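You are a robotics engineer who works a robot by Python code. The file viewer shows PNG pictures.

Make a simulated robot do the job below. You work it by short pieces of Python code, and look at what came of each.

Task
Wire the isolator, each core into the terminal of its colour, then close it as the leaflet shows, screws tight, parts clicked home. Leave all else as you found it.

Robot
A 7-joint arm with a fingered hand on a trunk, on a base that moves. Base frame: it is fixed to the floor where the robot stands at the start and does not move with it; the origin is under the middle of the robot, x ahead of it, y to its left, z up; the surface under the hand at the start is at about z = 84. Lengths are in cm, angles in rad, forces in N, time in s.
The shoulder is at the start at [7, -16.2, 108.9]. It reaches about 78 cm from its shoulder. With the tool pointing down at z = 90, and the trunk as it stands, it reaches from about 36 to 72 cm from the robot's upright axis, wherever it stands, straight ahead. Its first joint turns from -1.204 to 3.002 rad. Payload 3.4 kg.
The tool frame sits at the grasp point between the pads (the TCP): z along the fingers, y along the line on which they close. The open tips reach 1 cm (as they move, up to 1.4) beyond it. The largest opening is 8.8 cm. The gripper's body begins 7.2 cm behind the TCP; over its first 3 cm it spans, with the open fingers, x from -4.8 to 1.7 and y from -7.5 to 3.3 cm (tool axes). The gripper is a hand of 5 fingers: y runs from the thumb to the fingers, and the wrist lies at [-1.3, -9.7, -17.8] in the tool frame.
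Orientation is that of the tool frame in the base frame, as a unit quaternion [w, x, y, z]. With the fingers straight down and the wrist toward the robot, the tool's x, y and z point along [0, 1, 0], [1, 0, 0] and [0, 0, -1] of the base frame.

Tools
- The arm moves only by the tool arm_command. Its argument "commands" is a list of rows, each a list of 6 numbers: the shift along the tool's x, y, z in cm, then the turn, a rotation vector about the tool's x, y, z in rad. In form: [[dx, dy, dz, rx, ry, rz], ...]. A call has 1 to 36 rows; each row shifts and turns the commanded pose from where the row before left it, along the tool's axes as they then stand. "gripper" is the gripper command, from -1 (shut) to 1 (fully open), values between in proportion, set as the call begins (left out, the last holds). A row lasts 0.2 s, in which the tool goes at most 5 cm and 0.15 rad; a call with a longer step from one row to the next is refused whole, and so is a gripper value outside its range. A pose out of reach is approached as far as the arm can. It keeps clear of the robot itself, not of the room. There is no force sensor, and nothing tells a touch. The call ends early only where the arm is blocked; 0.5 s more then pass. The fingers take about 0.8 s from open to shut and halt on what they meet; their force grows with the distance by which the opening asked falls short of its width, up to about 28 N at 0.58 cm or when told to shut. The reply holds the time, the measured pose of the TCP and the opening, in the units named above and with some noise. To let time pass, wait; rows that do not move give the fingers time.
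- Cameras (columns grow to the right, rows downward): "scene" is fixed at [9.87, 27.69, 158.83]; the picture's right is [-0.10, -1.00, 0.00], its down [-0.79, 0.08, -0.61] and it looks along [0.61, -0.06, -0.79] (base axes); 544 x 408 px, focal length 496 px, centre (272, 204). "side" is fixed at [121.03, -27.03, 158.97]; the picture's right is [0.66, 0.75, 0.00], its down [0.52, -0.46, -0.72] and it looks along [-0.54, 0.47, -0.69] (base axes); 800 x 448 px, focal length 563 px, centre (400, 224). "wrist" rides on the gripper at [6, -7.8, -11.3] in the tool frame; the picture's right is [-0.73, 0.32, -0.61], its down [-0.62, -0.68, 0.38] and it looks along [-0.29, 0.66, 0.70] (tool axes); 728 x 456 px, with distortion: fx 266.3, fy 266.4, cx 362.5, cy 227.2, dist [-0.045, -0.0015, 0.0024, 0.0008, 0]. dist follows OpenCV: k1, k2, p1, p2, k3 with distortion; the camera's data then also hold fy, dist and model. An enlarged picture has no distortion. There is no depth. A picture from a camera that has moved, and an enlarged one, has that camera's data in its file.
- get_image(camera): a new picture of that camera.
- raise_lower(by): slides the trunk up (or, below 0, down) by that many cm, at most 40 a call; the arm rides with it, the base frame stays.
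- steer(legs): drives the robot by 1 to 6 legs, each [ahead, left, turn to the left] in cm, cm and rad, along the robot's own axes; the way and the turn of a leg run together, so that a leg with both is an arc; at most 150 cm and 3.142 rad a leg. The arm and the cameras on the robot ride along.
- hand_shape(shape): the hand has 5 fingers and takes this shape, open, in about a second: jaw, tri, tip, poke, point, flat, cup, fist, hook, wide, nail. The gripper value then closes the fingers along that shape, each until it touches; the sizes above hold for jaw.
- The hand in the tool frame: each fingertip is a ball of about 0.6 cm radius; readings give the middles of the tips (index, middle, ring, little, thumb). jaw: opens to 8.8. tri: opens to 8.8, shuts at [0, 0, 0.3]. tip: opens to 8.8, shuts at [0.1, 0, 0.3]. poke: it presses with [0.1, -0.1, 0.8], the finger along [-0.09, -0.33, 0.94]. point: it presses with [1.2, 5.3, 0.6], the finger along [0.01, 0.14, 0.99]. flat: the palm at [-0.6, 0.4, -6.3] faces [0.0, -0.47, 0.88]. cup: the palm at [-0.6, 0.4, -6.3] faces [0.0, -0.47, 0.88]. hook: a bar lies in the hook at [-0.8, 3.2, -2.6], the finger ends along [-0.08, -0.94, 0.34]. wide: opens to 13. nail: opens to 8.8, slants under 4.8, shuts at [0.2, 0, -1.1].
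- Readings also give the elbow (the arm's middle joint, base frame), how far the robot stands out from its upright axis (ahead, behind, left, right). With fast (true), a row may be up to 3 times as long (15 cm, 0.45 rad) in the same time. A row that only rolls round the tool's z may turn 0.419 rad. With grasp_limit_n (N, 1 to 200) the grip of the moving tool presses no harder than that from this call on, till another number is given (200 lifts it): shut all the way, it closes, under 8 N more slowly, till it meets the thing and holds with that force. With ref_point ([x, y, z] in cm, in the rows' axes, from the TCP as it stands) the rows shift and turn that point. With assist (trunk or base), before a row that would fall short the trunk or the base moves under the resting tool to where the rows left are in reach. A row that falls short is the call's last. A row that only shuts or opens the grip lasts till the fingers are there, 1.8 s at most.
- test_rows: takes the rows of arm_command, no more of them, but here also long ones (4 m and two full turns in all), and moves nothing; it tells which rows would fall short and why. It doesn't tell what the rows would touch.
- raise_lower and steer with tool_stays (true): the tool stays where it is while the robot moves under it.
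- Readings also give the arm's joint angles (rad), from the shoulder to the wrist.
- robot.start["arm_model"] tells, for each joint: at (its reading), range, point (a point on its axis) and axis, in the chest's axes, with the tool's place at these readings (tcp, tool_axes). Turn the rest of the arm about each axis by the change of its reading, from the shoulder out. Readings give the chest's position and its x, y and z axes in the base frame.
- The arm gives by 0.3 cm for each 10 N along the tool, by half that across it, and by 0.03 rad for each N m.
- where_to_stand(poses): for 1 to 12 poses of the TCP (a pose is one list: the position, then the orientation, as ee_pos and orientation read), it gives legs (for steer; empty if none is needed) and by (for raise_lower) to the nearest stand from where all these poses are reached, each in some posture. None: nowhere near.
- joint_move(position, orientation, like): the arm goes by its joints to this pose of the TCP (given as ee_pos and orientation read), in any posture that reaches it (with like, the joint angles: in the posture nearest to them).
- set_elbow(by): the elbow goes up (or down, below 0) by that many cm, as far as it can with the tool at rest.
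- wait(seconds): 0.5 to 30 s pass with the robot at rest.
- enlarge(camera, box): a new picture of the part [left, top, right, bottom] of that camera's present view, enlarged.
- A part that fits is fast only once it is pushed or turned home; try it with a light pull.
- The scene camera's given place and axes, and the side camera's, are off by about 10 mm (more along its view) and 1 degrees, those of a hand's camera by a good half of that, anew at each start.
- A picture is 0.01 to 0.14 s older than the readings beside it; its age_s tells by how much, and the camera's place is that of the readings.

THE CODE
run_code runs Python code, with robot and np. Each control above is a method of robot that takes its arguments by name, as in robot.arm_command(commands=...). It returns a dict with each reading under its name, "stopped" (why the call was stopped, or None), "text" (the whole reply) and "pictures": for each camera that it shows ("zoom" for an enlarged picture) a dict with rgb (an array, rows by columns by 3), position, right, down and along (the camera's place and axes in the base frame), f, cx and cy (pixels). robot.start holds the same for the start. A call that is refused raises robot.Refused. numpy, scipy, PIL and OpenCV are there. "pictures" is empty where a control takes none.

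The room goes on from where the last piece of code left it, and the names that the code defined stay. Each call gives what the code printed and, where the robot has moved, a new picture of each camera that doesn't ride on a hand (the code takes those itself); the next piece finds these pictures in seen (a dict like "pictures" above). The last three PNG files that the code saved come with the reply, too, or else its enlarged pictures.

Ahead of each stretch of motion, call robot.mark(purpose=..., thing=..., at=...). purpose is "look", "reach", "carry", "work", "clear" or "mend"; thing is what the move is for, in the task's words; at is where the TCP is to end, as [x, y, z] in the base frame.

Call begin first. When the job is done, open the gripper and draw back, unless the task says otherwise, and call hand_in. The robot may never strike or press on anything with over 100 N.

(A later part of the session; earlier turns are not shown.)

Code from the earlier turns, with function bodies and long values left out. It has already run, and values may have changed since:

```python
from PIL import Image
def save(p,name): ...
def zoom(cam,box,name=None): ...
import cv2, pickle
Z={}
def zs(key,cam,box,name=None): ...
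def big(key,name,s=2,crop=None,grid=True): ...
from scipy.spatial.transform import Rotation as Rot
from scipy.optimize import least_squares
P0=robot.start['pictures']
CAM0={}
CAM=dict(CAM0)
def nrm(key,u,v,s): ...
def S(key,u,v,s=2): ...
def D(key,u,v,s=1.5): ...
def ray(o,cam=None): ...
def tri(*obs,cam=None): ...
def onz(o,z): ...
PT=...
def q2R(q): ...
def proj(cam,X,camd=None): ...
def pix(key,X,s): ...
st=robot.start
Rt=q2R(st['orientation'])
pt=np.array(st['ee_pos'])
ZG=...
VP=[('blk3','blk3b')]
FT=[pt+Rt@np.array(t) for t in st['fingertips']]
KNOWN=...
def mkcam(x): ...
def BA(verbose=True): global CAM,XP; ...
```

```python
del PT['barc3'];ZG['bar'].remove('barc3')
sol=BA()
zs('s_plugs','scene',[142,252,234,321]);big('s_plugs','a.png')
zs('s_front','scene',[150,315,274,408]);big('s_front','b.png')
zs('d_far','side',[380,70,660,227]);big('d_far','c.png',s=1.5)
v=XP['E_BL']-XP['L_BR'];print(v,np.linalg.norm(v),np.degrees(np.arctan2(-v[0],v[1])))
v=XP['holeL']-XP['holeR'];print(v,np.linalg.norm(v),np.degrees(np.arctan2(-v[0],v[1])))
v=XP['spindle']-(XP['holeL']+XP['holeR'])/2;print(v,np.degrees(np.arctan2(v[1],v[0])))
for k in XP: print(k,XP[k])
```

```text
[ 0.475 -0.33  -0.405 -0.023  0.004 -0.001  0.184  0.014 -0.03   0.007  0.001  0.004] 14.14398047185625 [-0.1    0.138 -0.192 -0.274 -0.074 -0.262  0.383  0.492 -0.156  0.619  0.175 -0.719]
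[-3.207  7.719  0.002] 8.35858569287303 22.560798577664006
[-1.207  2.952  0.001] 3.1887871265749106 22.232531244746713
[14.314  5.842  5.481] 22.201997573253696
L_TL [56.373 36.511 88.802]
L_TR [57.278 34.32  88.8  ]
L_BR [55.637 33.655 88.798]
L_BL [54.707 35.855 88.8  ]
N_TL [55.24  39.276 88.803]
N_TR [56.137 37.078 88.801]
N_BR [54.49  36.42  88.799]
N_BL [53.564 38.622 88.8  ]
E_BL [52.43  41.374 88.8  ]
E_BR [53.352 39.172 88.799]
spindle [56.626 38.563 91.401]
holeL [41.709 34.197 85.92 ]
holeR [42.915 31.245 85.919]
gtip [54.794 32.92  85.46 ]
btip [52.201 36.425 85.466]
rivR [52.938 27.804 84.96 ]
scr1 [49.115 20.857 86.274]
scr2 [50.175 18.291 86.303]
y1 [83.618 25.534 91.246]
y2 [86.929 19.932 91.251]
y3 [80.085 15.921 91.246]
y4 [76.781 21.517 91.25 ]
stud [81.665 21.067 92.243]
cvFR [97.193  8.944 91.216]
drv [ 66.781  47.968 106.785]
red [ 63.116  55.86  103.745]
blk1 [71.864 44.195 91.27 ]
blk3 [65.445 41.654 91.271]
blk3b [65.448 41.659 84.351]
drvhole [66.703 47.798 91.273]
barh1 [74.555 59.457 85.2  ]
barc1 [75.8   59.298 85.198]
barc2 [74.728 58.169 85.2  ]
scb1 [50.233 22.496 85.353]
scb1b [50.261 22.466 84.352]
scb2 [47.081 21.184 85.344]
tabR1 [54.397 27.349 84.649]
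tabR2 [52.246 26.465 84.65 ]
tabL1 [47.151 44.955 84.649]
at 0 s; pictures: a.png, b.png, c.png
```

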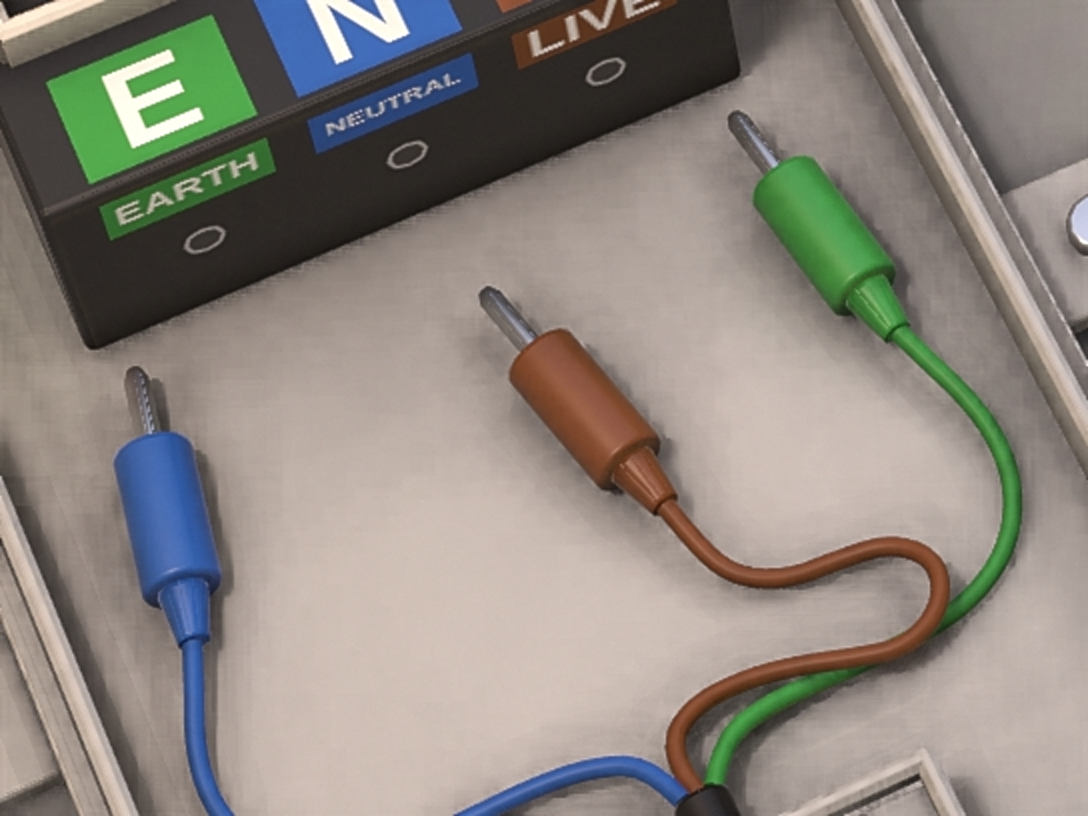

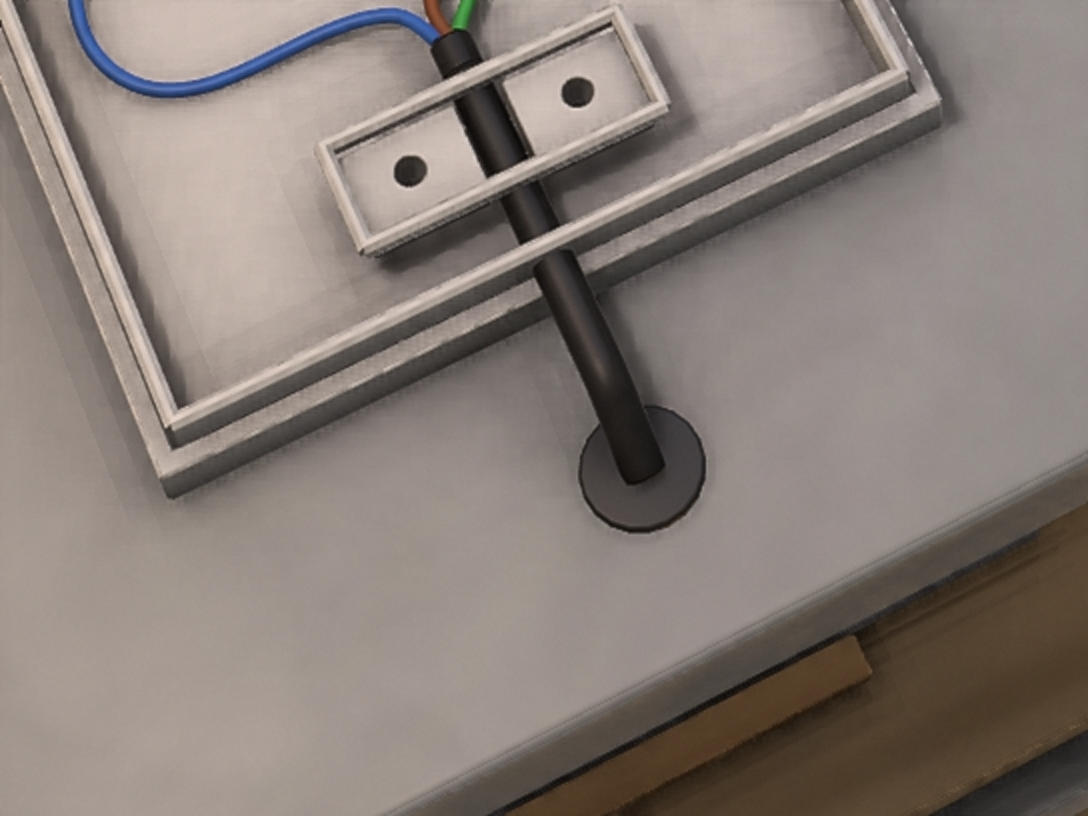

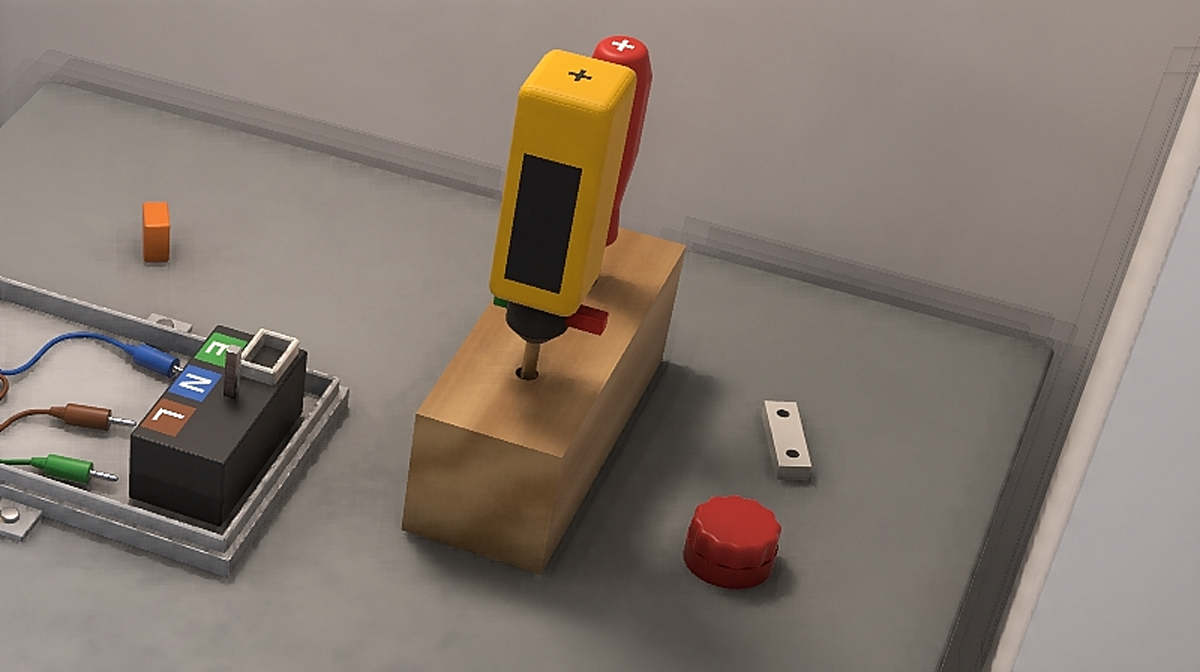

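```python
TH=np.radians(22.3)
U=np.array([np.cos(TH),np.sin(TH),0]);V=np.array([-np.sin(TH),np.cos(TH),0]);W=np.array([0,0,1.])
RL=np.array([U,V,W]).T
O=(XP['holeL']+XP['holeR'])/2;O[2]=0   # origin: clamp centre
def loc(X): return RL.T@(np.asarray(X,float)-O)
def wor(L): return O+RL@np.asarray(L,float)
def onplane(o,axis,val):
    c,d=ray(o);c=loc(c);d=RL.T@d;return c+d*(val-c[axis])/d[axis]
def lz(o,z): return onplane(o,2,z)
def ltri(*o):
    X,e=tri(*o);return loc(X),round(e,3)
for k in XP: print(k,loc(XP[k]))
print('blk front top R',ltri(S('s_block',857,290),D('d_base',679,420)))
print('blk front bot R',ltri(S('s_block',882,430),D('d_base',676,547)))
print('blk back top R',ltri(S('s_block',729,44),D('d_base',875,477)))
print('blk back top L',ltri(S('s_block',72,305),D('d_base',1047,241)))
print('blk front top L',ltri(S('s_block',185,569),D('d_base',862,187)))
print('rim NR',ltri(S('s_front',908,73),D('d_base',95,380)))
print('rim NL',ltri(S('s_front',170,426),D('d_base',350,71)))
print('rim FR',ltri(S('s_block',846,42),D('d_base',877,633)))
print('clampframe',ltri(S('s_clamp',308,490),D('d_base',398,189)),ltri(S('s_clamp',712,303),D('d_base',281,320)),ltri(S('s_clamp',784,434),D('d_base',203,293)),ltri(S('s_clamp',368,635),D('d_base',323,165)))
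print('fuse holder',ltri(S('s_block',92,285),D('d_base',1031,218)),ltri(S('s_block',300,203),D('d_base',981,287)),ltri(S('s_block',140,394),D('d_base',955,195)),ltri(S('s_block',347,309),D('d_base',905,262)))
print('table edge',lz(S('s_front',400,808),84.35),lz(S('s_front',1080,455),84.35))
print('table back/left',lz(D('d_far',1052,346),84.35),lz(D('d_far',46,82),84.35),lz(D('d_far',945,665),84.35))
print('knob',lz(D('d_knob',738,418),86.9),'bar',[lz(D('d_knob',*p),85.2) for p in[(796,168),(862,169),(895,306),(826,304),(835,193),(855,277)]])
print('fuse',ltri(S('s_fuse',377,480),D('d_drv',72,379)),ltri(S('s_fuse',452,534),D('d_drv',28,379)),ltri(S('s_fuse',245,628),D('d_drv',70,338)),ltri(S('s_fuse',318,681),D('d_drv',27,338)))
print('robot',loc([0,0,0]),'scene cam',loc(CAM['scene'][0]),'side',loc(CAM['side'][0]))
print('leaflet top left',ltri(S('s_cover',676,256),D('d_base',293,62)))
```

```text
L_TL [14.447 -1.829 88.802]
L_TR [14.454 -4.2   88.8  ]
L_BR [12.683 -4.193 88.798]
L_BL [12.658 -1.804 88.8  ]
N_TL [14.448  1.159 88.803]
N_TR [14.444 -1.215 88.801]
N_BR [12.671 -1.198 88.799]
N_BL [12.649  1.19  88.8  ]
E_BL [12.645  4.166 88.8  ]
E_BR [12.662  1.779 88.799]
spindle [15.46  -0.026 91.401]
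holeL [ 0.002  1.594 85.92 ]
holeR [-0.002 -1.594 85.919]
gtip [11.624 -4.553 85.46 ]
btip [10.555 -0.326 85.466]
rivR [ 7.965 -8.581 84.96 ]
scr1 [  1.792 -13.558  86.274]
scr2 [  1.799 -16.334  86.303]
y1 [ 35.489 -22.323  91.246]
y2 [ 36.427 -28.763  91.251]
y3 [ 28.573 -29.877  91.246]
y4 [ 27.64  -23.445  91.25 ]
stud [ 31.988 -25.715  92.243]
cvFR [ 41.754 -42.824  91.216]
drv [ 28.424   4.822 106.785]
red [ 28.028  13.514 103.745]
blk1 [31.695 -0.598 91.27 ]
blk3 [24.793 -0.513 91.271]
blk3b [24.797 -0.51  84.351]
drvhole [28.288  4.694 91.273]
barh1 [39.977 12.502 85.2  ]
barc1 [41.068 11.882 85.198]
barc2 [39.648 11.244 85.2  ]
scb1 [  3.449 -12.466  85.353]
scb1b [  3.463 -12.504  84.352]
scb2 [  0.034 -12.484  85.344]
tabR1 [ 9.143 -9.556 84.649]
tabR2 [ 6.817 -9.558 84.65 ]
tabL1 [ 9.119  9.483 84.649]
blk front top R (array([12.543, -4.956, 88.687]), np.float64(0.026))
blk front bot R (array([12.52 , -4.965, 84.987]), np.float64(0.002))
blk back top R (array([17.276, -4.921, 88.75 ]), np.float64(0.027))
blk back top L (array([17.253,  4.884, 88.738]), np.float64(0.006))
blk front top L (array([12.524,  4.878, 88.72 ]), np.float64(0.007))
rim NR (array([-2.06 , -6.791, 85.774]), np.float64(0.281))
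rim NL (array([-2.407,  6.878, 86.088]), np.float64(0.018))
rim FR (array([18.345, -6.931, 86.172]), np.float64(0.045))
clampframe (array([ 1.098,  2.875, 86.174]), np.float64(0.008)) (array([ 1.093, -2.869, 86.086]), np.float64(0.037)) (array([-1.031, -2.919, 86.173]), np.float64(0.01)) (array([-1.041,  2.933, 86.145]), np.float64(0.022))
fuse holder (array([16.924,  4.564, 89.488]), np.float64(0.002)) (array([16.94 ,  1.57 , 89.493]), np.float64(0.03)) (array([14.973,  4.567, 89.476]), np.float64(0.032)) (array([15.002,  1.606, 89.501]), np.float64(0.055))
table edge [-9.336  5.809 84.35 ] [-9.311 -6.743 84.35 ]
table back/left [49.581 28.608 84.35 ] [-9.202 28.16  84.35 ] [49.902  1.843 84.35 ]
knob [39.208  4.195 86.9  ] bar [array([37.635, 15.97 , 85.2  ]), array([39.052, 16.653, 85.2  ]), array([41.081, 11.885, 85.2  ]), array([39.637, 11.227, 85.2  ]), array([38.722, 15.44 , 85.2  ]), array([39.976, 12.518, 85.2  ])]
fuse (array([ 5.305, 14.585, 86.584]), np.float64(0.004)) (array([ 4.14 , 13.934, 86.627]), np.float64(0.026)) (array([ 4.231, 16.611, 86.546]), np.float64(0.042)) (array([ 3.094, 15.964, 86.603]), np.float64(0.004))
robot [-51.564 -14.218   0.   ] scene cam [-31.61    7.17  158.425] side [ 50.333 -85.21  158.94 ]
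leaflet top left (array([ 14.404, -24.433, 110.674]), np.float64(0.016))
at 0 s; pictures: none, as the robot has not moved
```

```python
for n,p in dict(E=(205,239),N=(407,154),L=(605,71)).items(): print(n,onplane(S('s_plugs',*p),0,12.5))
zc=85.48
for n,ps in dict(blue=[(135,370),(152,452),(182,585),(193,638)],brown=[(487,290),(540,355),(628,462),(665,505)],green=[(737,115),(783,183),(865,287),(897,333)]).items():
    L=[lz(S('s_plugs',*p),zc) for p in ps];d=L[0]-L[3];print(n,np.array(L)[:,:2].round(2).tolist(),np.degrees(np.arctan2(d[1],d[0])))
print('plug width',lz(S('s_plugs',115,460),zc)-lz(S('s_plugs',192,445),zc))
print('rim inner L',lz(S('s_plugs',4,480),86.15),lz(S('s_plugs',136,812),86.15),'R',lz(S('s_plugs',838,2),86.15),lz(S('s_plugs',1086,475),86.15))
print('sill',[lz(D('d_cover',*p),z) for p in[(1043,100),(805,665)] for z in(100,105,110)])
zs('s_sill','scene',[190,0,330,105]);big('s_sill','a.png')
AM=robot.start['arm_model']
AX=np.array(AM['axis']);AX/=np.linalg.norm(AX,axis=1)[:,None];AP=np.array(AM['point']);AT=np.array(AM['at']);RG=np.array(AM['range'])
T0p=np.array(AM['tcp']);T0R=np.array(AM['tool_axes']).T
def fk(q,pts=False):
    R=np.eye(3);t=np.zeros(3);P=[];A=[]
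    for i in range(7):
        P.append(R@AP[i]+t);A.append(R@AX[i])
        Ri=Rot.from_rotvec(AX[i]*(q[i]-AT[i])).as_matrix()
        t=R@(AP[i]-Ri@AP[i])+t;R=R@Ri
    if pts: return R@T0p+t,R@T0R,np.array(P),np.array(A)
    return R@T0p+t,R@T0R
def Rz(a): return Rot.from_rotvec([0,0,a]).as_matrix()
def ik(p,R,stand,q0,wq=0.02,it=60):
    # p,R in world; stand=(x,y,heading,chest z)
    Rc=Rz(stand[2]);pc=np.array([stand[0],stand[1],stand[3]])
    p=Rc.T@(p-pc);R=Rc.T@R;q=np.array(q0,float);mid=RG.mean(1);hw=(RG[:,1]-RG[:,0])/2
    def res(q):
        pp,RR=fk(q)
        return np.r_[pp-p,Rot.from_matrix(RR@R.T).as_rotvec()*20,wq*((q-mid)/hw)**3*5]
    s=least_squares(res,np.clip(q,RG[:,0]+.06,RG[:,1]-.06),bounds=(RG[:,0]+.05,RG[:,1]-.05),max_nfev=it)
    pp,RR,P,A=fk(s.x,True)
    return s.x,np.linalg.norm(s.fun[:6]),(P@Rc.T+pc)
def Rtool(yaw,tx=0,ty=0):
    # yaw: direction of tool y in the isolator's axes (deg); then tilts about tool x, y (deg)
    a=np.radians(yaw);y=np.array([np.cos(a),np.sin(a),0]);z=np.array([0,0,-1.]);x=np.cross(y,z)
    return RL@np.array([x,y,z]).T@Rot.from_rotvec([np.radians(tx),0,0]).as_matrix()@Rot.from_rotvec([0,np.radians(ty),0]).as_matrix()
def R2q(R):
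    q=Rot.from_matrix(R).as_quat();return [q[3],q[0],q[1],q[2]]
def pose(L,R): return [float(a) for a in list(wor(L))+R2q(R)]
for nm,ps in dict(plug=[pose([9,v,86.5],Rtool(-90)) for v in(-5,5)],plug2=[pose([9,v,86.5],Rtool(90)) for v in(-5,5)],
   bar=[pose([39.4,14,85.5],Rtool(23))],cover=[pose([33,-33,93],Rtool(98))]).items():
    r=robot.where_to_stand(poses=ps);print(nm,r['text'])
```

```text
E [12.5    2.947 86.563]
N [12.5   -0.037 86.573]
L [12.5   -3.025 86.576]
blue [[11.64, 4.46], [10.32, 4.68], [8.23, 5.01], [7.42, 5.14]] -9.174516537632213
brown [[10.59, -0.34], [9.3, -0.62], [7.2, -1.07], [6.36, -1.27]] 12.32463001526527
green [[11.63, -4.58], [10.3, -4.72], [8.23, -5.08], [7.35, -5.18]] 7.955953707952935
plug width [0.263 1.016 0.   ]
rim inner L [10.448  6.63  86.15 ] [ 5.045  6.674 86.15 ] R [12.316 -6.512 86.15 ] [ 3.815 -6.466 86.15 ]
sill [array([ 46.229, -26.246, 100.   ]), array([ 46.578, -31.248, 105.   ]), array([ 46.926, -36.25 , 110.   ]), array([ 46.056, -50.573, 100.   ]), array([ 46.418, -53.511, 105.   ]), array([ 46.781, -56.45 , 110.   ])]
plug legs: [[0.0, 15.0, 0.0], [0.0, 0.0, 1.047]]
by: 0.0
plug2 legs: [[7.5, 15.0, 0.0], [0.0, 0.0, 0.262]]
by: 0.0
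bar legs: None
by: None
cover legs: None
by: None
at 0 s; pictures: scene, side, a.png
```

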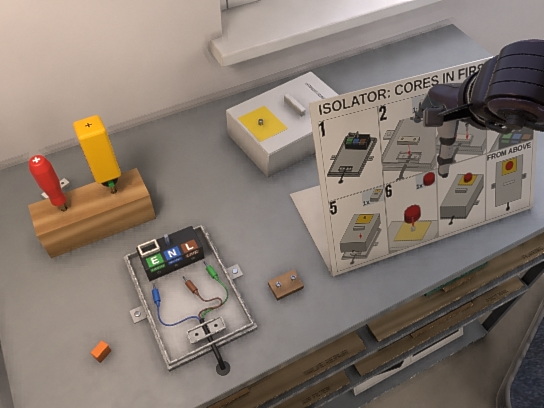

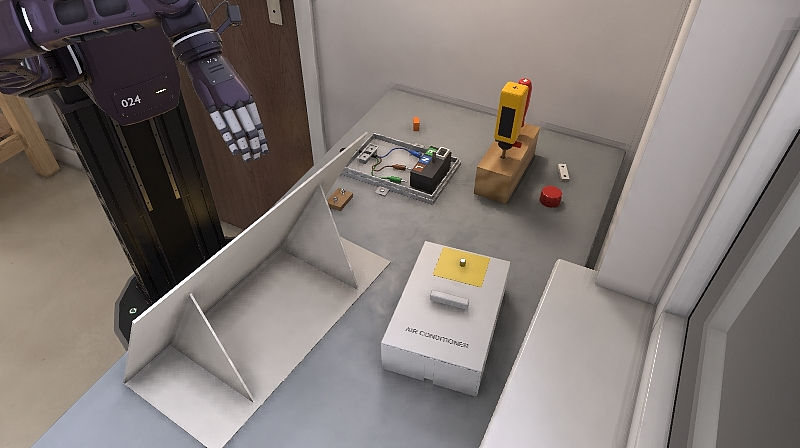

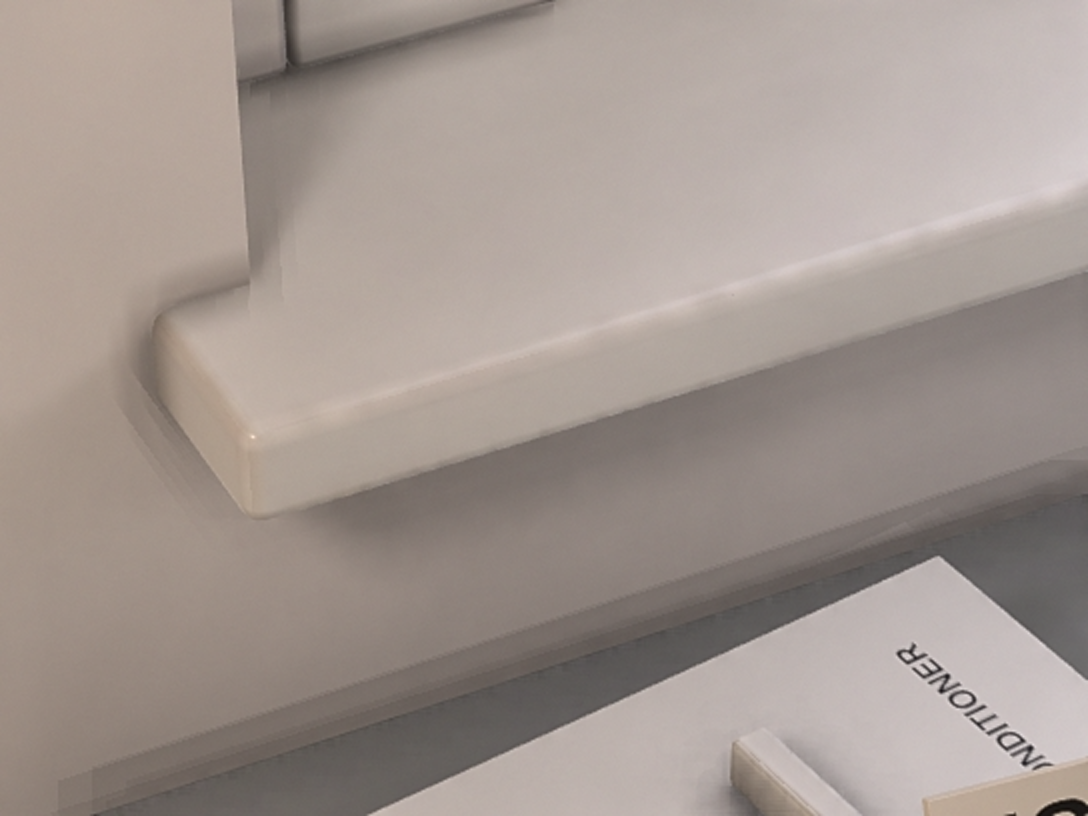

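```python
print('sill',ltri(S('s_sill',254,437),D('d_cover',1043,100)))
zs('d_robot','side',[0,150,400,374]);big('d_robot','a.png',s=1.5)
zs('s_under','scene',[240,180,544,408]);big('s_under','b.png')
p=zoom('wrist',[0,230,400,456],'c.png');print({k:v for k,v in p.items() if k!='rgb'})
for e in(0.035,0.1,0.2,0.3,0.5,0.8):
    q=AT.copy();q[3]=e;pp,RR,P,A=fk(q,True);print(e,np.linalg.norm(P[5]-P[1]),np.linalg.norm(P[3]-P[1]),np.linalg.norm(P[5]-P[3]))
print(T0R.T@(AP[5]-T0p),T0R.T@(AP[6]-T0p),T0R.T@AX[6])
```

```text
sill (array([ 46.1  , -24.387,  98.142]), np.float64(0.0))
{'position': array([ 47.07,   6.63, 122.75]), 'right': array([ 0.324, -0.727,  0.606]), 'down': array([-0.682, -0.623, -0.383]), 'along': array([ 0.656, -0.289, -0.697]), 'f': 389.4, 'cx': 671.5, 'cy': 16.6, 'age_s': 0.016}
0.035 57.094085682304176 31.02516398022741 26.264411282189435
0.1 57.21726676771711 31.02516398022741 26.264411282189435
0.2 57.28956861963344 31.02516398022741 26.264411282189442
0.3 57.21966583875138 31.02516398022741 26.264411282189442
0.5 56.65432229818084 31.02516398022741 26.26441128218944
0.8 54.755985500336074 31.02516398022741 26.26441128218944
[ -1.253  -9.684 -17.778] [ -1.26   -6.378 -13.385] [-0.     0.602  0.799]
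at 0 s; pictures: a.png, b.png, c.png
```

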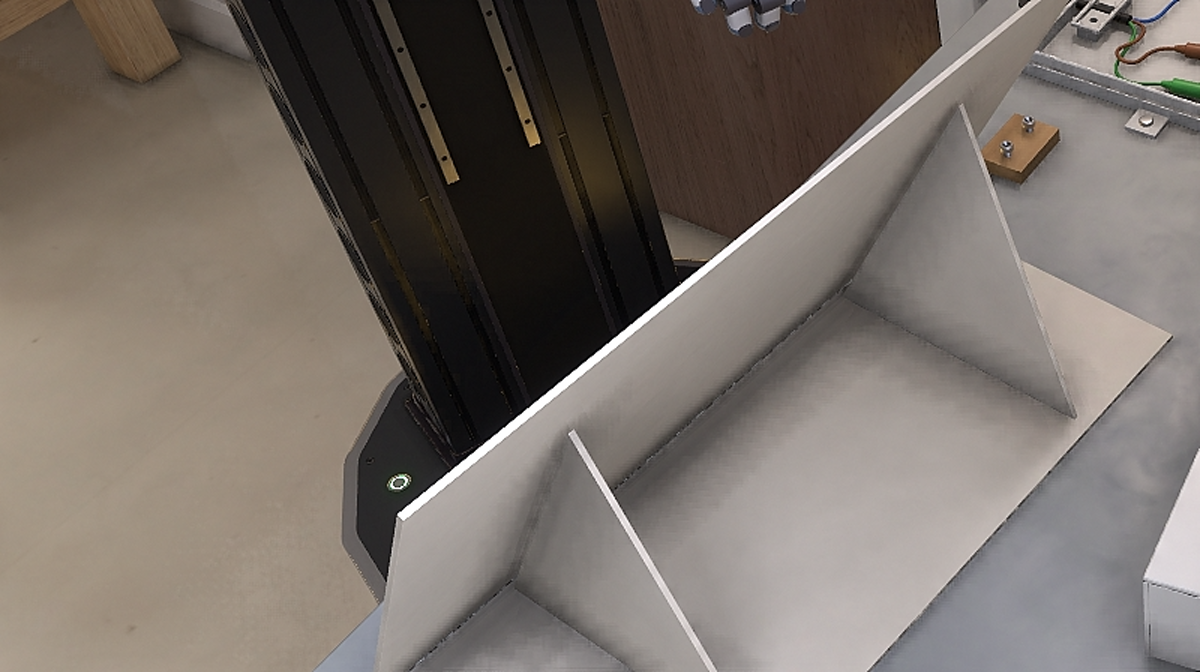

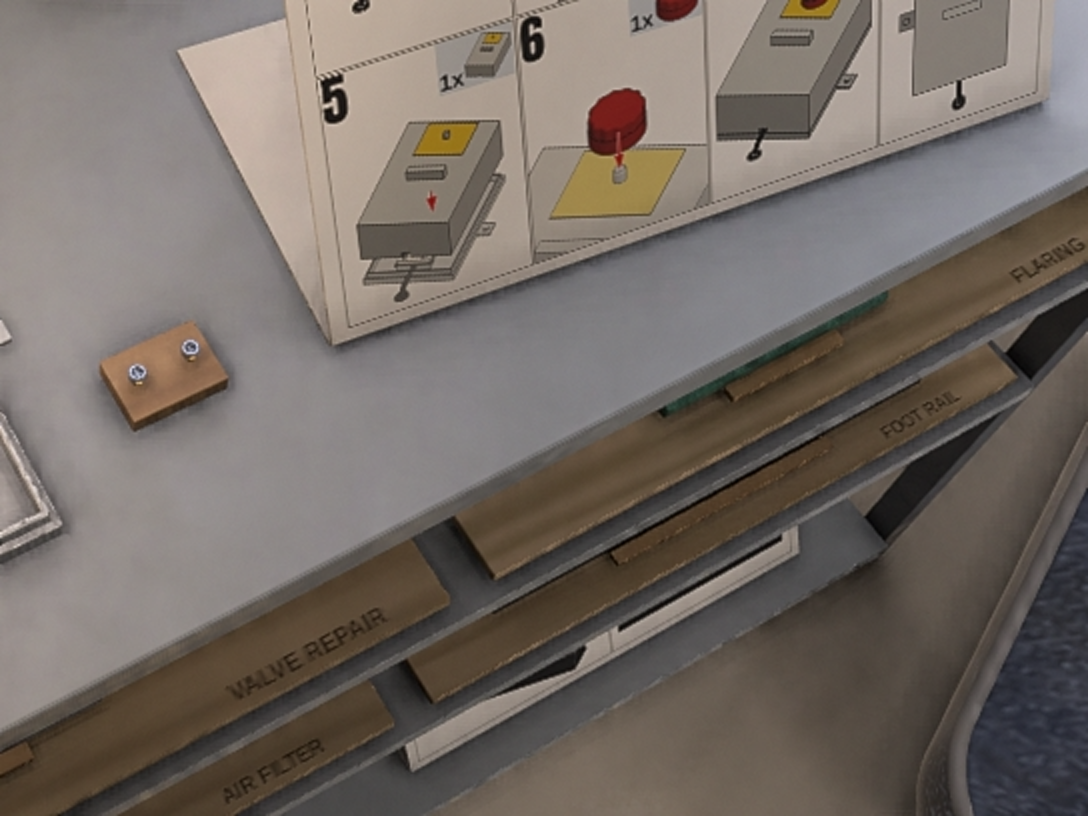

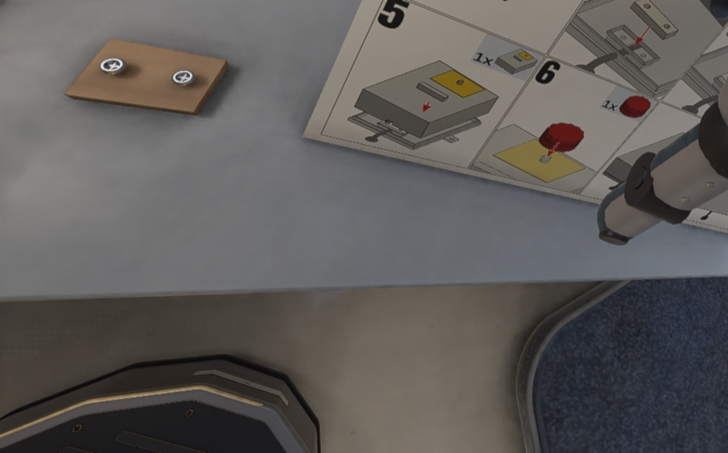

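```python
def wray(p,u,v,s=1):
    R=np.array([p['right'],p['down'],p['along']]).T
    d=R@np.array([(u/s-p['cx'])/p['f'],(v/s-p['cy'])/p['f'],1]);return np.array(p['position']),d
for z in(3,10,20):
    print(z,[ (lambda c,d:(c+d*(z-c[2])/d[2])[:2].round(1).tolist())(*wray(p,*a)) for a in[(0,418),(115,372),(160,360),(225,354),(288,374),(320,420)]])
for z in (15,20,25):
    print(z,[ (lambda c,d:(c+d*(z-c[2])/d[2])[:2].round(1).tolist())(*wray(p,*a)) for a in[(0,435),(90,398),(135,394),(200,386),(275,407),(305,445)]])
    print(z,[onz(D('d_robot',*a),z)[:2].round(1).tolist() for a in[(400,375),(347,457),(343,540),(380,600)]])
for uu in(-9.3,-8,-6):
    print(uu,[onplane(S('s_under',*a),0,uu).round(1).tolist() for a in[(880,552),(440,805),(1030,385),(495,578),(432,702)]])
print('leaflet',lz(S('s_under',333,345),84.5),lz(S('s_under',178,50),84.5),lz(S('s_under',1048,100),84.5),lz(D('d_robot',400,517),110.67))
print('mat',[lz(S('s_under',*a),0).round(1).tolist() for a in[(918,810),(925,750),(1085,420)]])
print('door bottom',[lz(D('d_robot',*a),0).round(1).tolist() for a in[(662,210),(730,237),(250,55)]])
for L,R in[([28,4.8,100],Rtool(0)),([20,4.8,90],Rtool(0)),([30,4.8,90],Rtool(0)),([35,4.8,90],Rtool(0)),([39.2,4.2,86],Rtool(0)),([39.2,4.2,86],Rtool(30)),([39.2,4.2,86],Rtool(30,-20)),([39.2,4.2,86],Rtool(30,20))]:
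    print(L,(R@np.array([-1.3,-9.7,-17.8])@RL).round(1),robot.where_to_stand(poses=[pose(L,R)])['text'].replace('\n',' '))
```

```text
3 [[13.2, 24.6], [20.2, 17.9], [22.8, 14.2], [25.8, 6.9], [26.1, -4.0], [22.1, -13.7]]
10 [[15.1, 23.6], [21.8, 17.3], [24.2, 13.7], [27.0, 6.9], [27.3, -3.4], [23.5, -12.5]]
20 [[18.0, 22.1], [24.0, 16.3], [26.3, 13.1], [28.8, 6.9], [29.0, -2.5], [25.6, -10.8]]
15 [[15.3, 21.3], [20.1, 16.7], [21.5, 12.7], [24.1, 6.6], [24.4, -4.4], [21.6, -11.9]]
15 [[-31.9, -12.3], [-24.2, -21.2], [-13.8, -25.6], [-4.2, -25.6]]
20 [[16.8, 20.7], [21.3, 16.3], [22.7, 12.4], [25.1, 6.6], [25.4, -3.9], [22.8, -11.1]]
20 [[-26.6, -12.8], [-19.1, -21.4], [-9.1, -25.7], [0.2, -25.6]]
25 [[18.2, 20.0], [22.6, 15.8], [23.9, 12.2], [26.2, 6.6], [26.5, -3.4], [24.0, -10.2]]
25 [[-21.3, -13.4], [-14.1, -21.6], [-4.4, -25.7], [4.5, -25.7]]
-9.3 [[-9.3, -83.6, 13.2], [-9.3, -37.4, 13.9], [-9.3, -83.4, 43.8], [-9.3, -29.9, 67.9], [-9.3, -29.8, 48.5]]
-8 [[-8.0, -88.9, 4.7], [-8.0, -40.0, 5.5], [-8.0, -88.7, 37.1], [-8.0, -32.1, 62.7], [-8.0, -31.9, 42.1]]
-6 [[-6.0, -97.1, -8.3], [-6.0, -44.0, -7.4], [-6.0, -96.8, 26.8], [-6.0, -35.4, 54.5], [-6.0, -35.2, 32.3]]
leaflet [ -0.363 -23.003  84.5  ] [ 18.659 -25.168  84.5  ] [ -5.172 -64.827  84.5  ] [  9.644 -66.    110.67 ]
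mat [[-26.7, -78.3, 0.0], [-23.1, -82.5, 0.0], [-6.2, -120.0, 0.0]]
door bottom [[-90.6, 32.2, 0.0], [-79.0, 32.2, 0.0], [-168.4, 30.9, 0.0]]
[28, 4.8, 100] [-9.7 -1.3 17.8] legs: [[7.5, 15.0, 0.0], [0.0, 0.0, 1.047]] by: 0.0
[20, 4.8, 90] [-9.7 -1.3 17.8] legs: [[7.5, 15.0, 0.0], [0.0, 0.0, 0.524]] by: 0.0
[30, 4.8, 90] [-9.7 -1.3 17.8] legs: [[7.5, 15.0, 0.0], [0.0, 0.0, 1.047]] by: 0.0
[35, 4.8, 90] [-9.7 -1.3 17.8] legs: [[7.5, 15.0, 0.0], [0.0, 0.0, 1.571]] by: 0.0
[39.2, 4.2, 86] [-9.7 -1.3 17.8] legs: [[7.5, 15.0, 0.0], [0.0, 0.0, 1.571]] by: 0.0
[39.2, 4.2, 86] [-7.8 -6.  17.8] legs: None by: None
[39.2, 4.2, 86] [-12.5  -8.7  13.4] legs: [[7.5, 15.0, 0.0], [0.0, 0.0, 1.571]] by: -10.0
[39.2, 4.2, 86] [-2.  -2.6 20. ] legs: None by: None
at 0 s; pictures: scene, side
```

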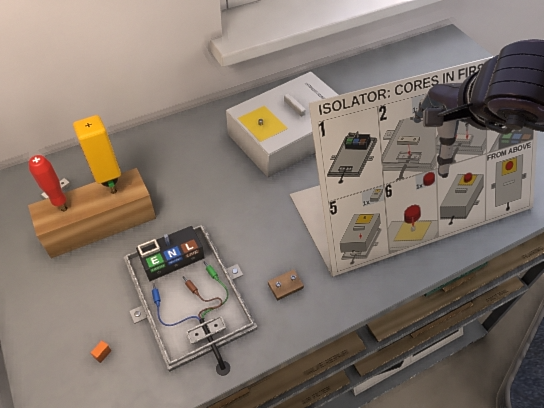

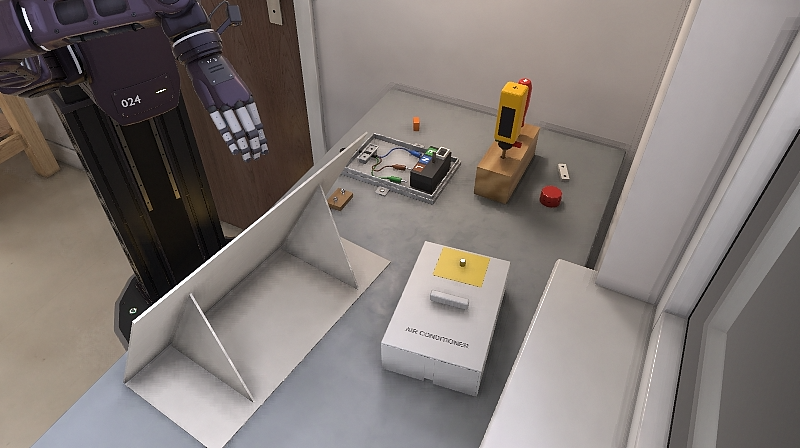

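```python
HS=[(x,y,z,r) for x in(0.6,-1.2,-3.4) for (y,z,r) in[(3.2,-3.2,1.2),(2.2,-6.3,1.4)]]+[(x,y,z,2.1) for x in(-0.2,-2.8) for (y,z) in[(-0.3,-7.7),(-2.2,-9.4),(-3.8,-10.8)]]
HS+=[(0,-3.2,-3.2,1.2),(0,-4.4,-6,1.6),(0,-4.8,-8.5,1.8),(-1.26,-5.9,-12.8,3.8),(-1.26,-7.6,-15,3.8),(-1.26,-9.7,-17.8,4.4),(6.3,-8.4,-12,2.2),(3.5,-8,-13.5,1.8)]
HS=np.array(HS)
def spheres(q,stand):
    Rc=Rz(stand[2]);pc=np.array([stand[0],stand[1],stand[3]])
    pp,RR,P,A=fk(q,True)
    out=[np.c_[HS[:,:3]@RR.T+pp,HS[:,3]]]
    t=np.linspace(0,1,9)[:-1,None]
    out.append(np.c_[P[3]+(P[5]-P[3])*t,np.linspace(5.2,4.2,8)])
    out.append(np.c_[P[1]+(P[3]-P[1])*t,np.full(8,5.5)])
    s=np.vstack(out);s[:,:3]=s[:,:3]@Rc.T+pc
    return s
def overlay(p,cam,sp,name,s=1.5):
    im=cv2.resize(np.asarray(p['rgb']).astype(np.uint8),None,fx=s,fy=s,interpolation=cv2.INTER_CUBIC)
    c,R=CAM[cam]
    for x in sp:
        v=R.T@(x[:3]-c);u=(v[:2]/v[2]*p['f']+[p['cx'],p['cy']])*s
        cv2.circle(im,(int(u[0]),int(u[1])),max(1,int(x[3]/v[2]*p['f']*s)),(0,255,0),1)
    Image.fromarray(im).save(name)
sp=spheres(AT,(0.15,-0.15,0,108.93))
overlay(Z['d_all'],'side',sp,'a.png')
overlay(P0['scene'],'scene',sp,'b.png',2)
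```

```text
at 0 s; pictures: a.png, b.png
```

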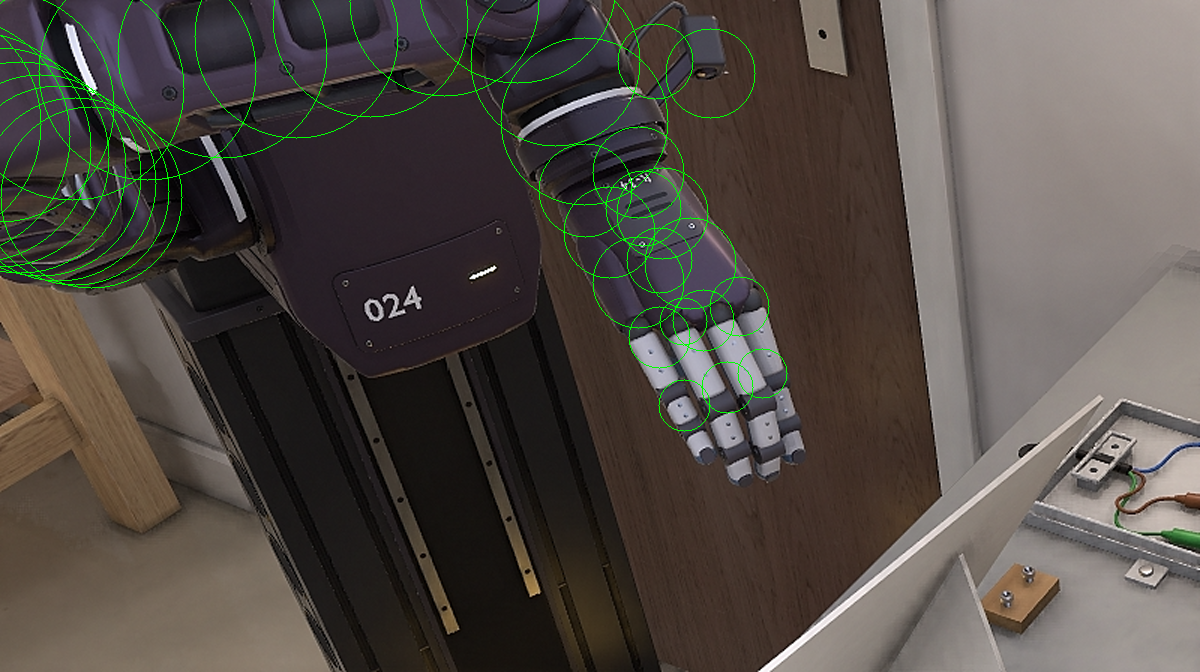

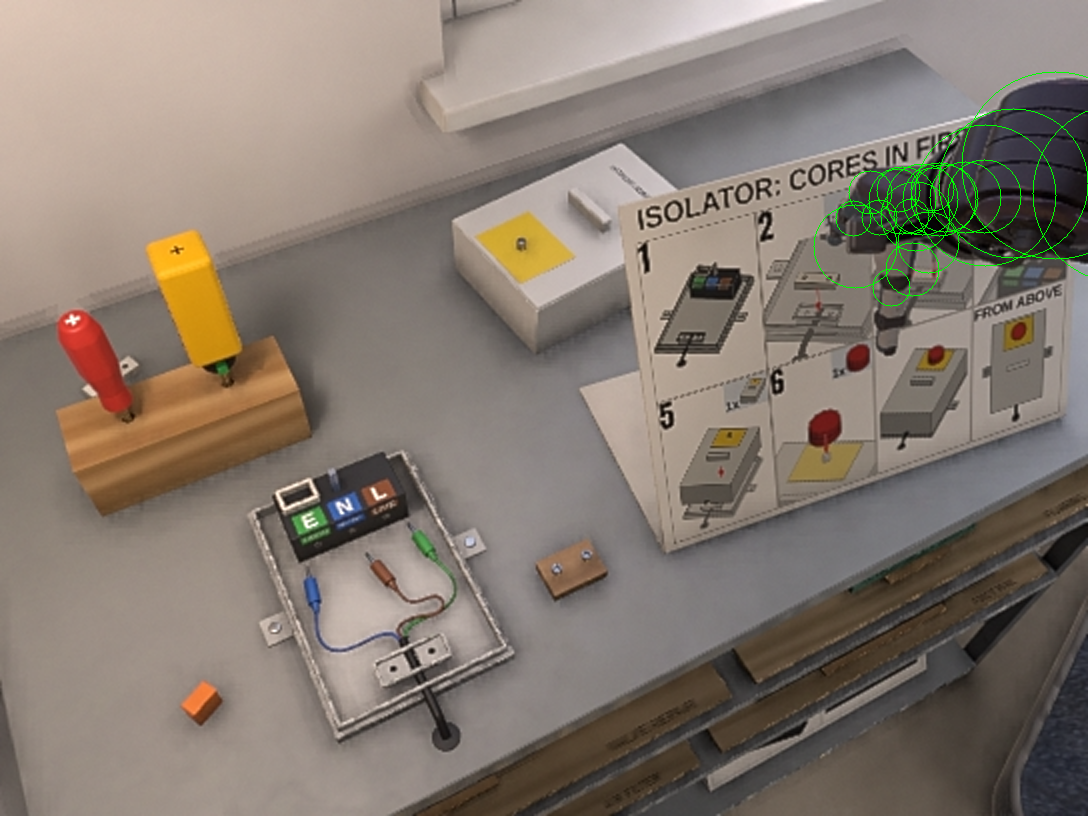

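```python
from scipy.optimize import minimize
def sdbox(P,c,h,R=None):
    d=P-np.array(c)
    if R is not None: d=d@R
    q=np.abs(d)-np.array(h)
    return np.linalg.norm(np.maximum(q,0),axis=1)+np.minimum(q.max(1),0)
lf0=np.array([-0.363,-23.0,84.5]);lf1=np.array([-5.17,-64.83,84.5]);lf2=np.array([14.4,-24.43,110.67])
a=lf1-lf0;b=lf2-lf0;la,lb=np.linalg.norm(a),np.linalg.norm(b);a/=la;b-=a*(a@b);b/=np.linalg.norm(b)
LFR=np.array([a,b,np.cross(a,b)]).T
OBS={'leaf':(lf0+a*la/2+b*lb/2,[la/2,lb/2,0.3],LFR),
 'leafrib':([9,-30,90],[9,0.5,6],Rz(-0.11)),
 'wood':([28.25,9.2,87.8],[3.5,9.8,3.5],None),
 'yellow':([28.4,4.8,99.8],[2.1,2.1,7.1],None),
 'red':([28.1,13.5,98],[1.45,1.45,5.8],None),
 'wallL':([0,40,100],[200,11,200],None),'wallB':([60,0,100],[10,200,200],None),
 'sill':([50,-74.4,96.6],[4,50,1.6],None),
 'table':([20,-28,82.35],[29.3,57,2],None),
 'block':([14.9,0,86.9],[2.4,5,1.9],None),
 'cover':([33.5,-32.6,87.8],[7.4,11.2,3.5],Rz(np.radians(8.3))),
}
def toloc(P): return (P-O)@RL
def clear(sp,skip=()):
    P=toloc(sp[:,:3]);return {k:sdbox(P,*v)-sp[:,3] for k,v in OBS.items() if k not in skip}
def wstand(u,v,h,z): 
    w=wor([u,v,0]);return (w[0],w[1],np.radians(h)+TH,z)
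def fkw(q,stand):
    Rc=Rz(stand[2]);pp,RR=fk(q);return Rc@pp+np.array([stand[0],stand[1],stand[3]]),Rc@RR
def optgrasp(L,yaw,txr,tyr,yawr=0,skip=('table',),umax=-37,vmax=1.5,n=6,seed=0,fix=None):
    rng=np.random.default_rng(seed);best=[]
    lo=np.r_[RG[:,0]+.08,-50,-45,-20,85,yaw-yawr-1e-3,txr[0],tyr[0],-10];hi=np.r_[RG[:,1]-.08,umax,vmax,140,143,yaw+yawr+1e-3,txr[1],tyr[1],4]
    lo[3]=0.35
    if fix is not None:
        for i,f in enumerate(fix):
            if f is not None: lo[7+i]=f-1e-3;hi[7+i]=f+1e-3
    sc=np.r_[np.ones(7),10,10,30,10,30,30,30,3]
    def eq(y):
        x=y*sc;pp,RR=fkw(x[:7],wstand(*x[7:11]));return np.r_[(pp-wor(L))/10,Rot.from_matrix(RR@Rtool(*x[11:14]).T).as_rotvec()]
    def ine(y):
        x=y*sc;c=clear(spheres(x[:7],wstand(*x[7:11])),skip);return (np.concatenate(list(c.values()))-x[14])/10
    for i in range(n):
        x0=lo+(hi-lo)*rng.random(15);x0[:7]=np.clip([1.6,1.0,rng.uniform(-1.5,1),0.6,rng.uniform(-2,2),rng.uniform(-1,1),rng.uniform(-2,2)],lo[:7],hi[:7]);x0[7]=hi[7];x0[14]=-5
        s=minimize(lambda y:-y[14]+0.02*(y[12]**2+y[13]**2),x0/sc,bounds=list(zip(lo/sc,hi/sc)),constraints=[dict(type='eq',fun=eq),dict(type='ineq',fun=ine)],method='SLSQP',options=dict(maxiter=80))
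        if np.abs(eq(s.x)).max()<0.01:
            x=s.x*sc;c=clear(spheres(x[:7],wstand(*x[7:11])),skip);best.append((min(v.min() for v in c.values()),x,{k:round(v.min(),1) for k,v in c.items() if v.min()<4.1}))
    best.sort(key=lambda b:-b[0])
    for b in best[:2]: print(' clr %.1f'%b[0],'q',b[1][:7].round(2),'stand',b[1][7:11].round(1),'ori',b[1][11:14].round(0),{k:float(v) for k,v in b[2].items()})
    if not best: print(' none')
    return best
import time;t=time.time()
for yaw,txr,tyr in[(23,(-10,10),(-45,45)),(23,(-30,30),(-45,45)),(-67,(-10,10),(-45,45)),(113,(-10,10),(-60,60))]:
    print('bar',yaw,txr);optgrasp([39.35,13.9,85.3],yaw,txr,tyr,n=5)
print(time.time()-t)
```

```text
bar 23 (-10, 10)
 clr 1.8 q [ 1.72  1.26 -1.89  0.46  2.51 -1.    0.03] stand [-37.   -8.7  67.2  97.4] ori [23.  6. 45.] {'wood': 3.0, 'yellow': 1.8}
 clr 1.5 q [-0.37  1.7  -0.26  0.54 -0.06  0.94  2.92] stand [-37.   -7.2  77.8  99.3] ori [23.  4. 45.] {'wood': 3.1, 'yellow': 1.5}
bar 23 (-30, 30)
 clr 2.5 q [ 0.82  1.3   1.58  0.59 -1.19 -1.26 -0.79] stand [-37.    1.5 101.  102.7] ori [ 23.  24. -39.] {'wood': 2.5, 'red': 2.6, 'wallL': 2.5}
 clr 1.9 q [-0.85  1.31  0.38  0.35  1.26 -0.95 -0.07] stand [-37.    1.5 103.9 115.3] ori [ 23.  22. -43.] {'wood': 1.9, 'red': 1.9, 'wallL': 1.9}
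bar -67 (-10, 10)
 clr 2.5 q [ 1.36  1.15  1.53  0.57 -1.9  -1.29  1.18] stand [-37.    1.5  94.  104. ] ori [-67.  -0.   3.] {'wood': 2.6, 'red': 2.5, 'wallL': 2.5}
 clr 2.5 q [ 1.45  0.93  1.58  0.64 -2.04 -1.24  1.21] stand [-37.    1.5  85.8 105.3] ori [-67.  -0.   3.] {'wood': 2.6, 'red': 2.5, 'wallL': 2.5}
bar 113 (-10, 10)
 clr -1.0 q [ 1.67  1.27 -1.83  0.4   2.58 -1.24 -1.97] stand [-37.   -4.6  67.4 100.4] ori [113.  -6. -28.] {'wood': -1.0, 'yellow': -1.0}
 clr -3.0 q [ 1.43  2.29 -1.51  0.54  2.78 -0.97 -2.32] stand [-37.  -14.7 115.9  89.7] ori [113. -10. -57.] {'wood': -3.0, 'yellow': -1.5, 'red': 3.3, 'block': -0.6}
49.8015718460083
at 0 s; pictures: none, as the robot has not moved
```

```python
print('handle',ltri(S('s_cover',516,183),D('d_cover',674,277)),ltri(S('s_cover',649,303),D('d_cover',519,243)),ltri(S('s_cover',484,197),D('d_cover',678,260)),ltri(S('s_cover',617,320),D('d_cover',527,224)))
print('cover corners',[lz(D('d_cover',*a),91.23).round(2).tolist() for a in[(499,25),(847,108),(727,557),(320,438)]])
t=time.time()
for yaw,yr,txr,tyr in[(0,90,(-10,10),(-10,10)),(0,90,(-20,20),(-30,30))]:
    print('knob',yaw,txr);optgrasp([39.2,4.2,86.0],yaw,txr,tyr,yawr=yr,n=6)
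for yaw,yr,txr,tyr in[(98,0,(-5,5),(-5,5)),(98,0,(-20,20),(-40,40)),(8,0,(-10,10),(-10,10))]:
    print('cover',yaw,txr);optgrasp([33.3,-33,92.2],yaw,txr,tyr,yawr=yr,n=5,skip=('table','cover'))
print(time.time()-t)
```

```text
handle (array([ 36.015, -33.918,  92.818]), np.float64(0.113)) (array([ 30.397, -34.827,  92.721]), np.float64(0.049)) (array([ 35.889, -32.985,  92.743]), np.float64(0.031)) (array([ 30.266, -33.819,  92.658]), np.float64(0.048))
cover corners [[24.37, -23.59, 91.23], [38.74, -21.48, 91.23], [41.75, -42.84, 91.23], [27.34, -44.86, 91.23]]
knob 0 (-10, 10)
 clr 4.0 q [ 1.93  1.12  2.41  0.35 -2.01 -1.33 -1.63] stand [-37.   -7.2  69.3 102.8] ori [80. -3. -3.] {'yellow': 4.0}
 clr -1.5 q [ 1.31  2.1  -2.49  0.63 -1.14  0.75 -2.18] stand [-37.    1.5 109.2 111. ] ori [-29.   0.  -7.] {'wood': 2.5, 'yellow': -1.5, 'red': -1.5}
knob 0 (-20, 20)
 clr -1.4 q [ 1.7   1.28  0.14  0.38 -0.13 -0.93 -0.76] stand [-43.2 -29.5  95.8  86.8] ori [ 52. -17. -30.] {'wood': -1.4, 'yellow': -1.4, 'block': 1.3}
 clr -1.6 q [ 0.94  1.99 -1.56  0.35 -1.46  1.24 -2.16] stand [-39.3   0.6 101.2  95. ] ori [-44.   1.   0.] {'wood': 2.8, 'yellow': -1.6, 'red': -1.6}
cover 98 (-5, 5)
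 clr 4.0 q [ 0.7   1.53 -1.41  0.72  2.78 -1.03 -1.76] stand [-37.  -41.5  72.2 123.7] ori [98.  4. -5.] {'leaf': 4.0}
 clr 4.0 q [ 1.92  1.03  2.49  0.75 -2.13 -1.31 -2.21] stand [-37.  -36.4  62.7 118.2] ori [98.  2. -3.] {'leaf': 4.0}
cover 98 (-20, 20)
 clr 4.5 q [ 1.13  1.44 -1.87  1.13  2.55 -0.42 -1.95] stand [-37.  -30.1  53.4 129.9] ori [ 98.  13. -28.] {}
 clr 4.0 q [-0.27  1.7  -0.93  0.7   0.27  1.13  1.18] stand [-37.  -42.9  78.5 119.9] ori [98.  2. -3.] {'leaf': 4.0}
cover 8 (-10, 10)
 clr 4.0 q [-0.48  1.07 -0.13  0.43 -0.98  0.44  2.89] stand [-37.1 -27.5  79.8 141.1] ori [ 8. 10.  0.] {'leaf': 4.0}
 clr 4.0 q [ 1.2   1.61 -2.36  1.12  2.35  0.    0.03] stand [-37.  -19.8  61.8 132.6] ori [8. 2. 0.] {'leaf': 4.0}
57.70848727226257
at 0 s; pictures: none, as the robot has not moved
```

```python
robot.mark(purpose='reach',thing='brown core',at=[float(a) for a in wor([8.1,-0.9,85.9])])
r=robot.hand_shape(shape='tip');print(r['text'])
zs('d_hand','side',[150,70,310,170]);big('d_hand','a.png',s=1.5)
r2=robot.get_image(camera='wrist');save(r2['pictures']['wrist'],'b.png')
```

```text
time: 0.9
ee_pos: [54.85, 0.49, 111.39]
orientation: [-0.001, 0.707, 0.707, 0.0]
grip_width: 8.81
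shape: tip
fingertips: [[-0.01, 4.89, 0.14], [-0.79, -0.31, -3.57], [-2.06, -0.62, -4.23], [-3.07, -0.71, -4.65], [-0.01, -5.02, 0.1]]
joint angles: [2.15, 0.323, -1.705, 1.492, -1.62, 1.41, -1.965]
elbow: [32.52, -23.06, 124.98]
trunk travel left (down, up): [-57.5, 36.5]
robot x, y, heading: [-0.15, -0.14, -0.002]
stands out: [60.5, 26.1, 26.1, 29.9]
chest position: [0.15, -0.15, 108.93]
chest axes: [[1.0, 0.0, -0.0009], [0.0, 1.0, 0.001], [0.0009, -0.001, 1.0]]
at 1 s; pictures: scene, side, a.png, b.png
```

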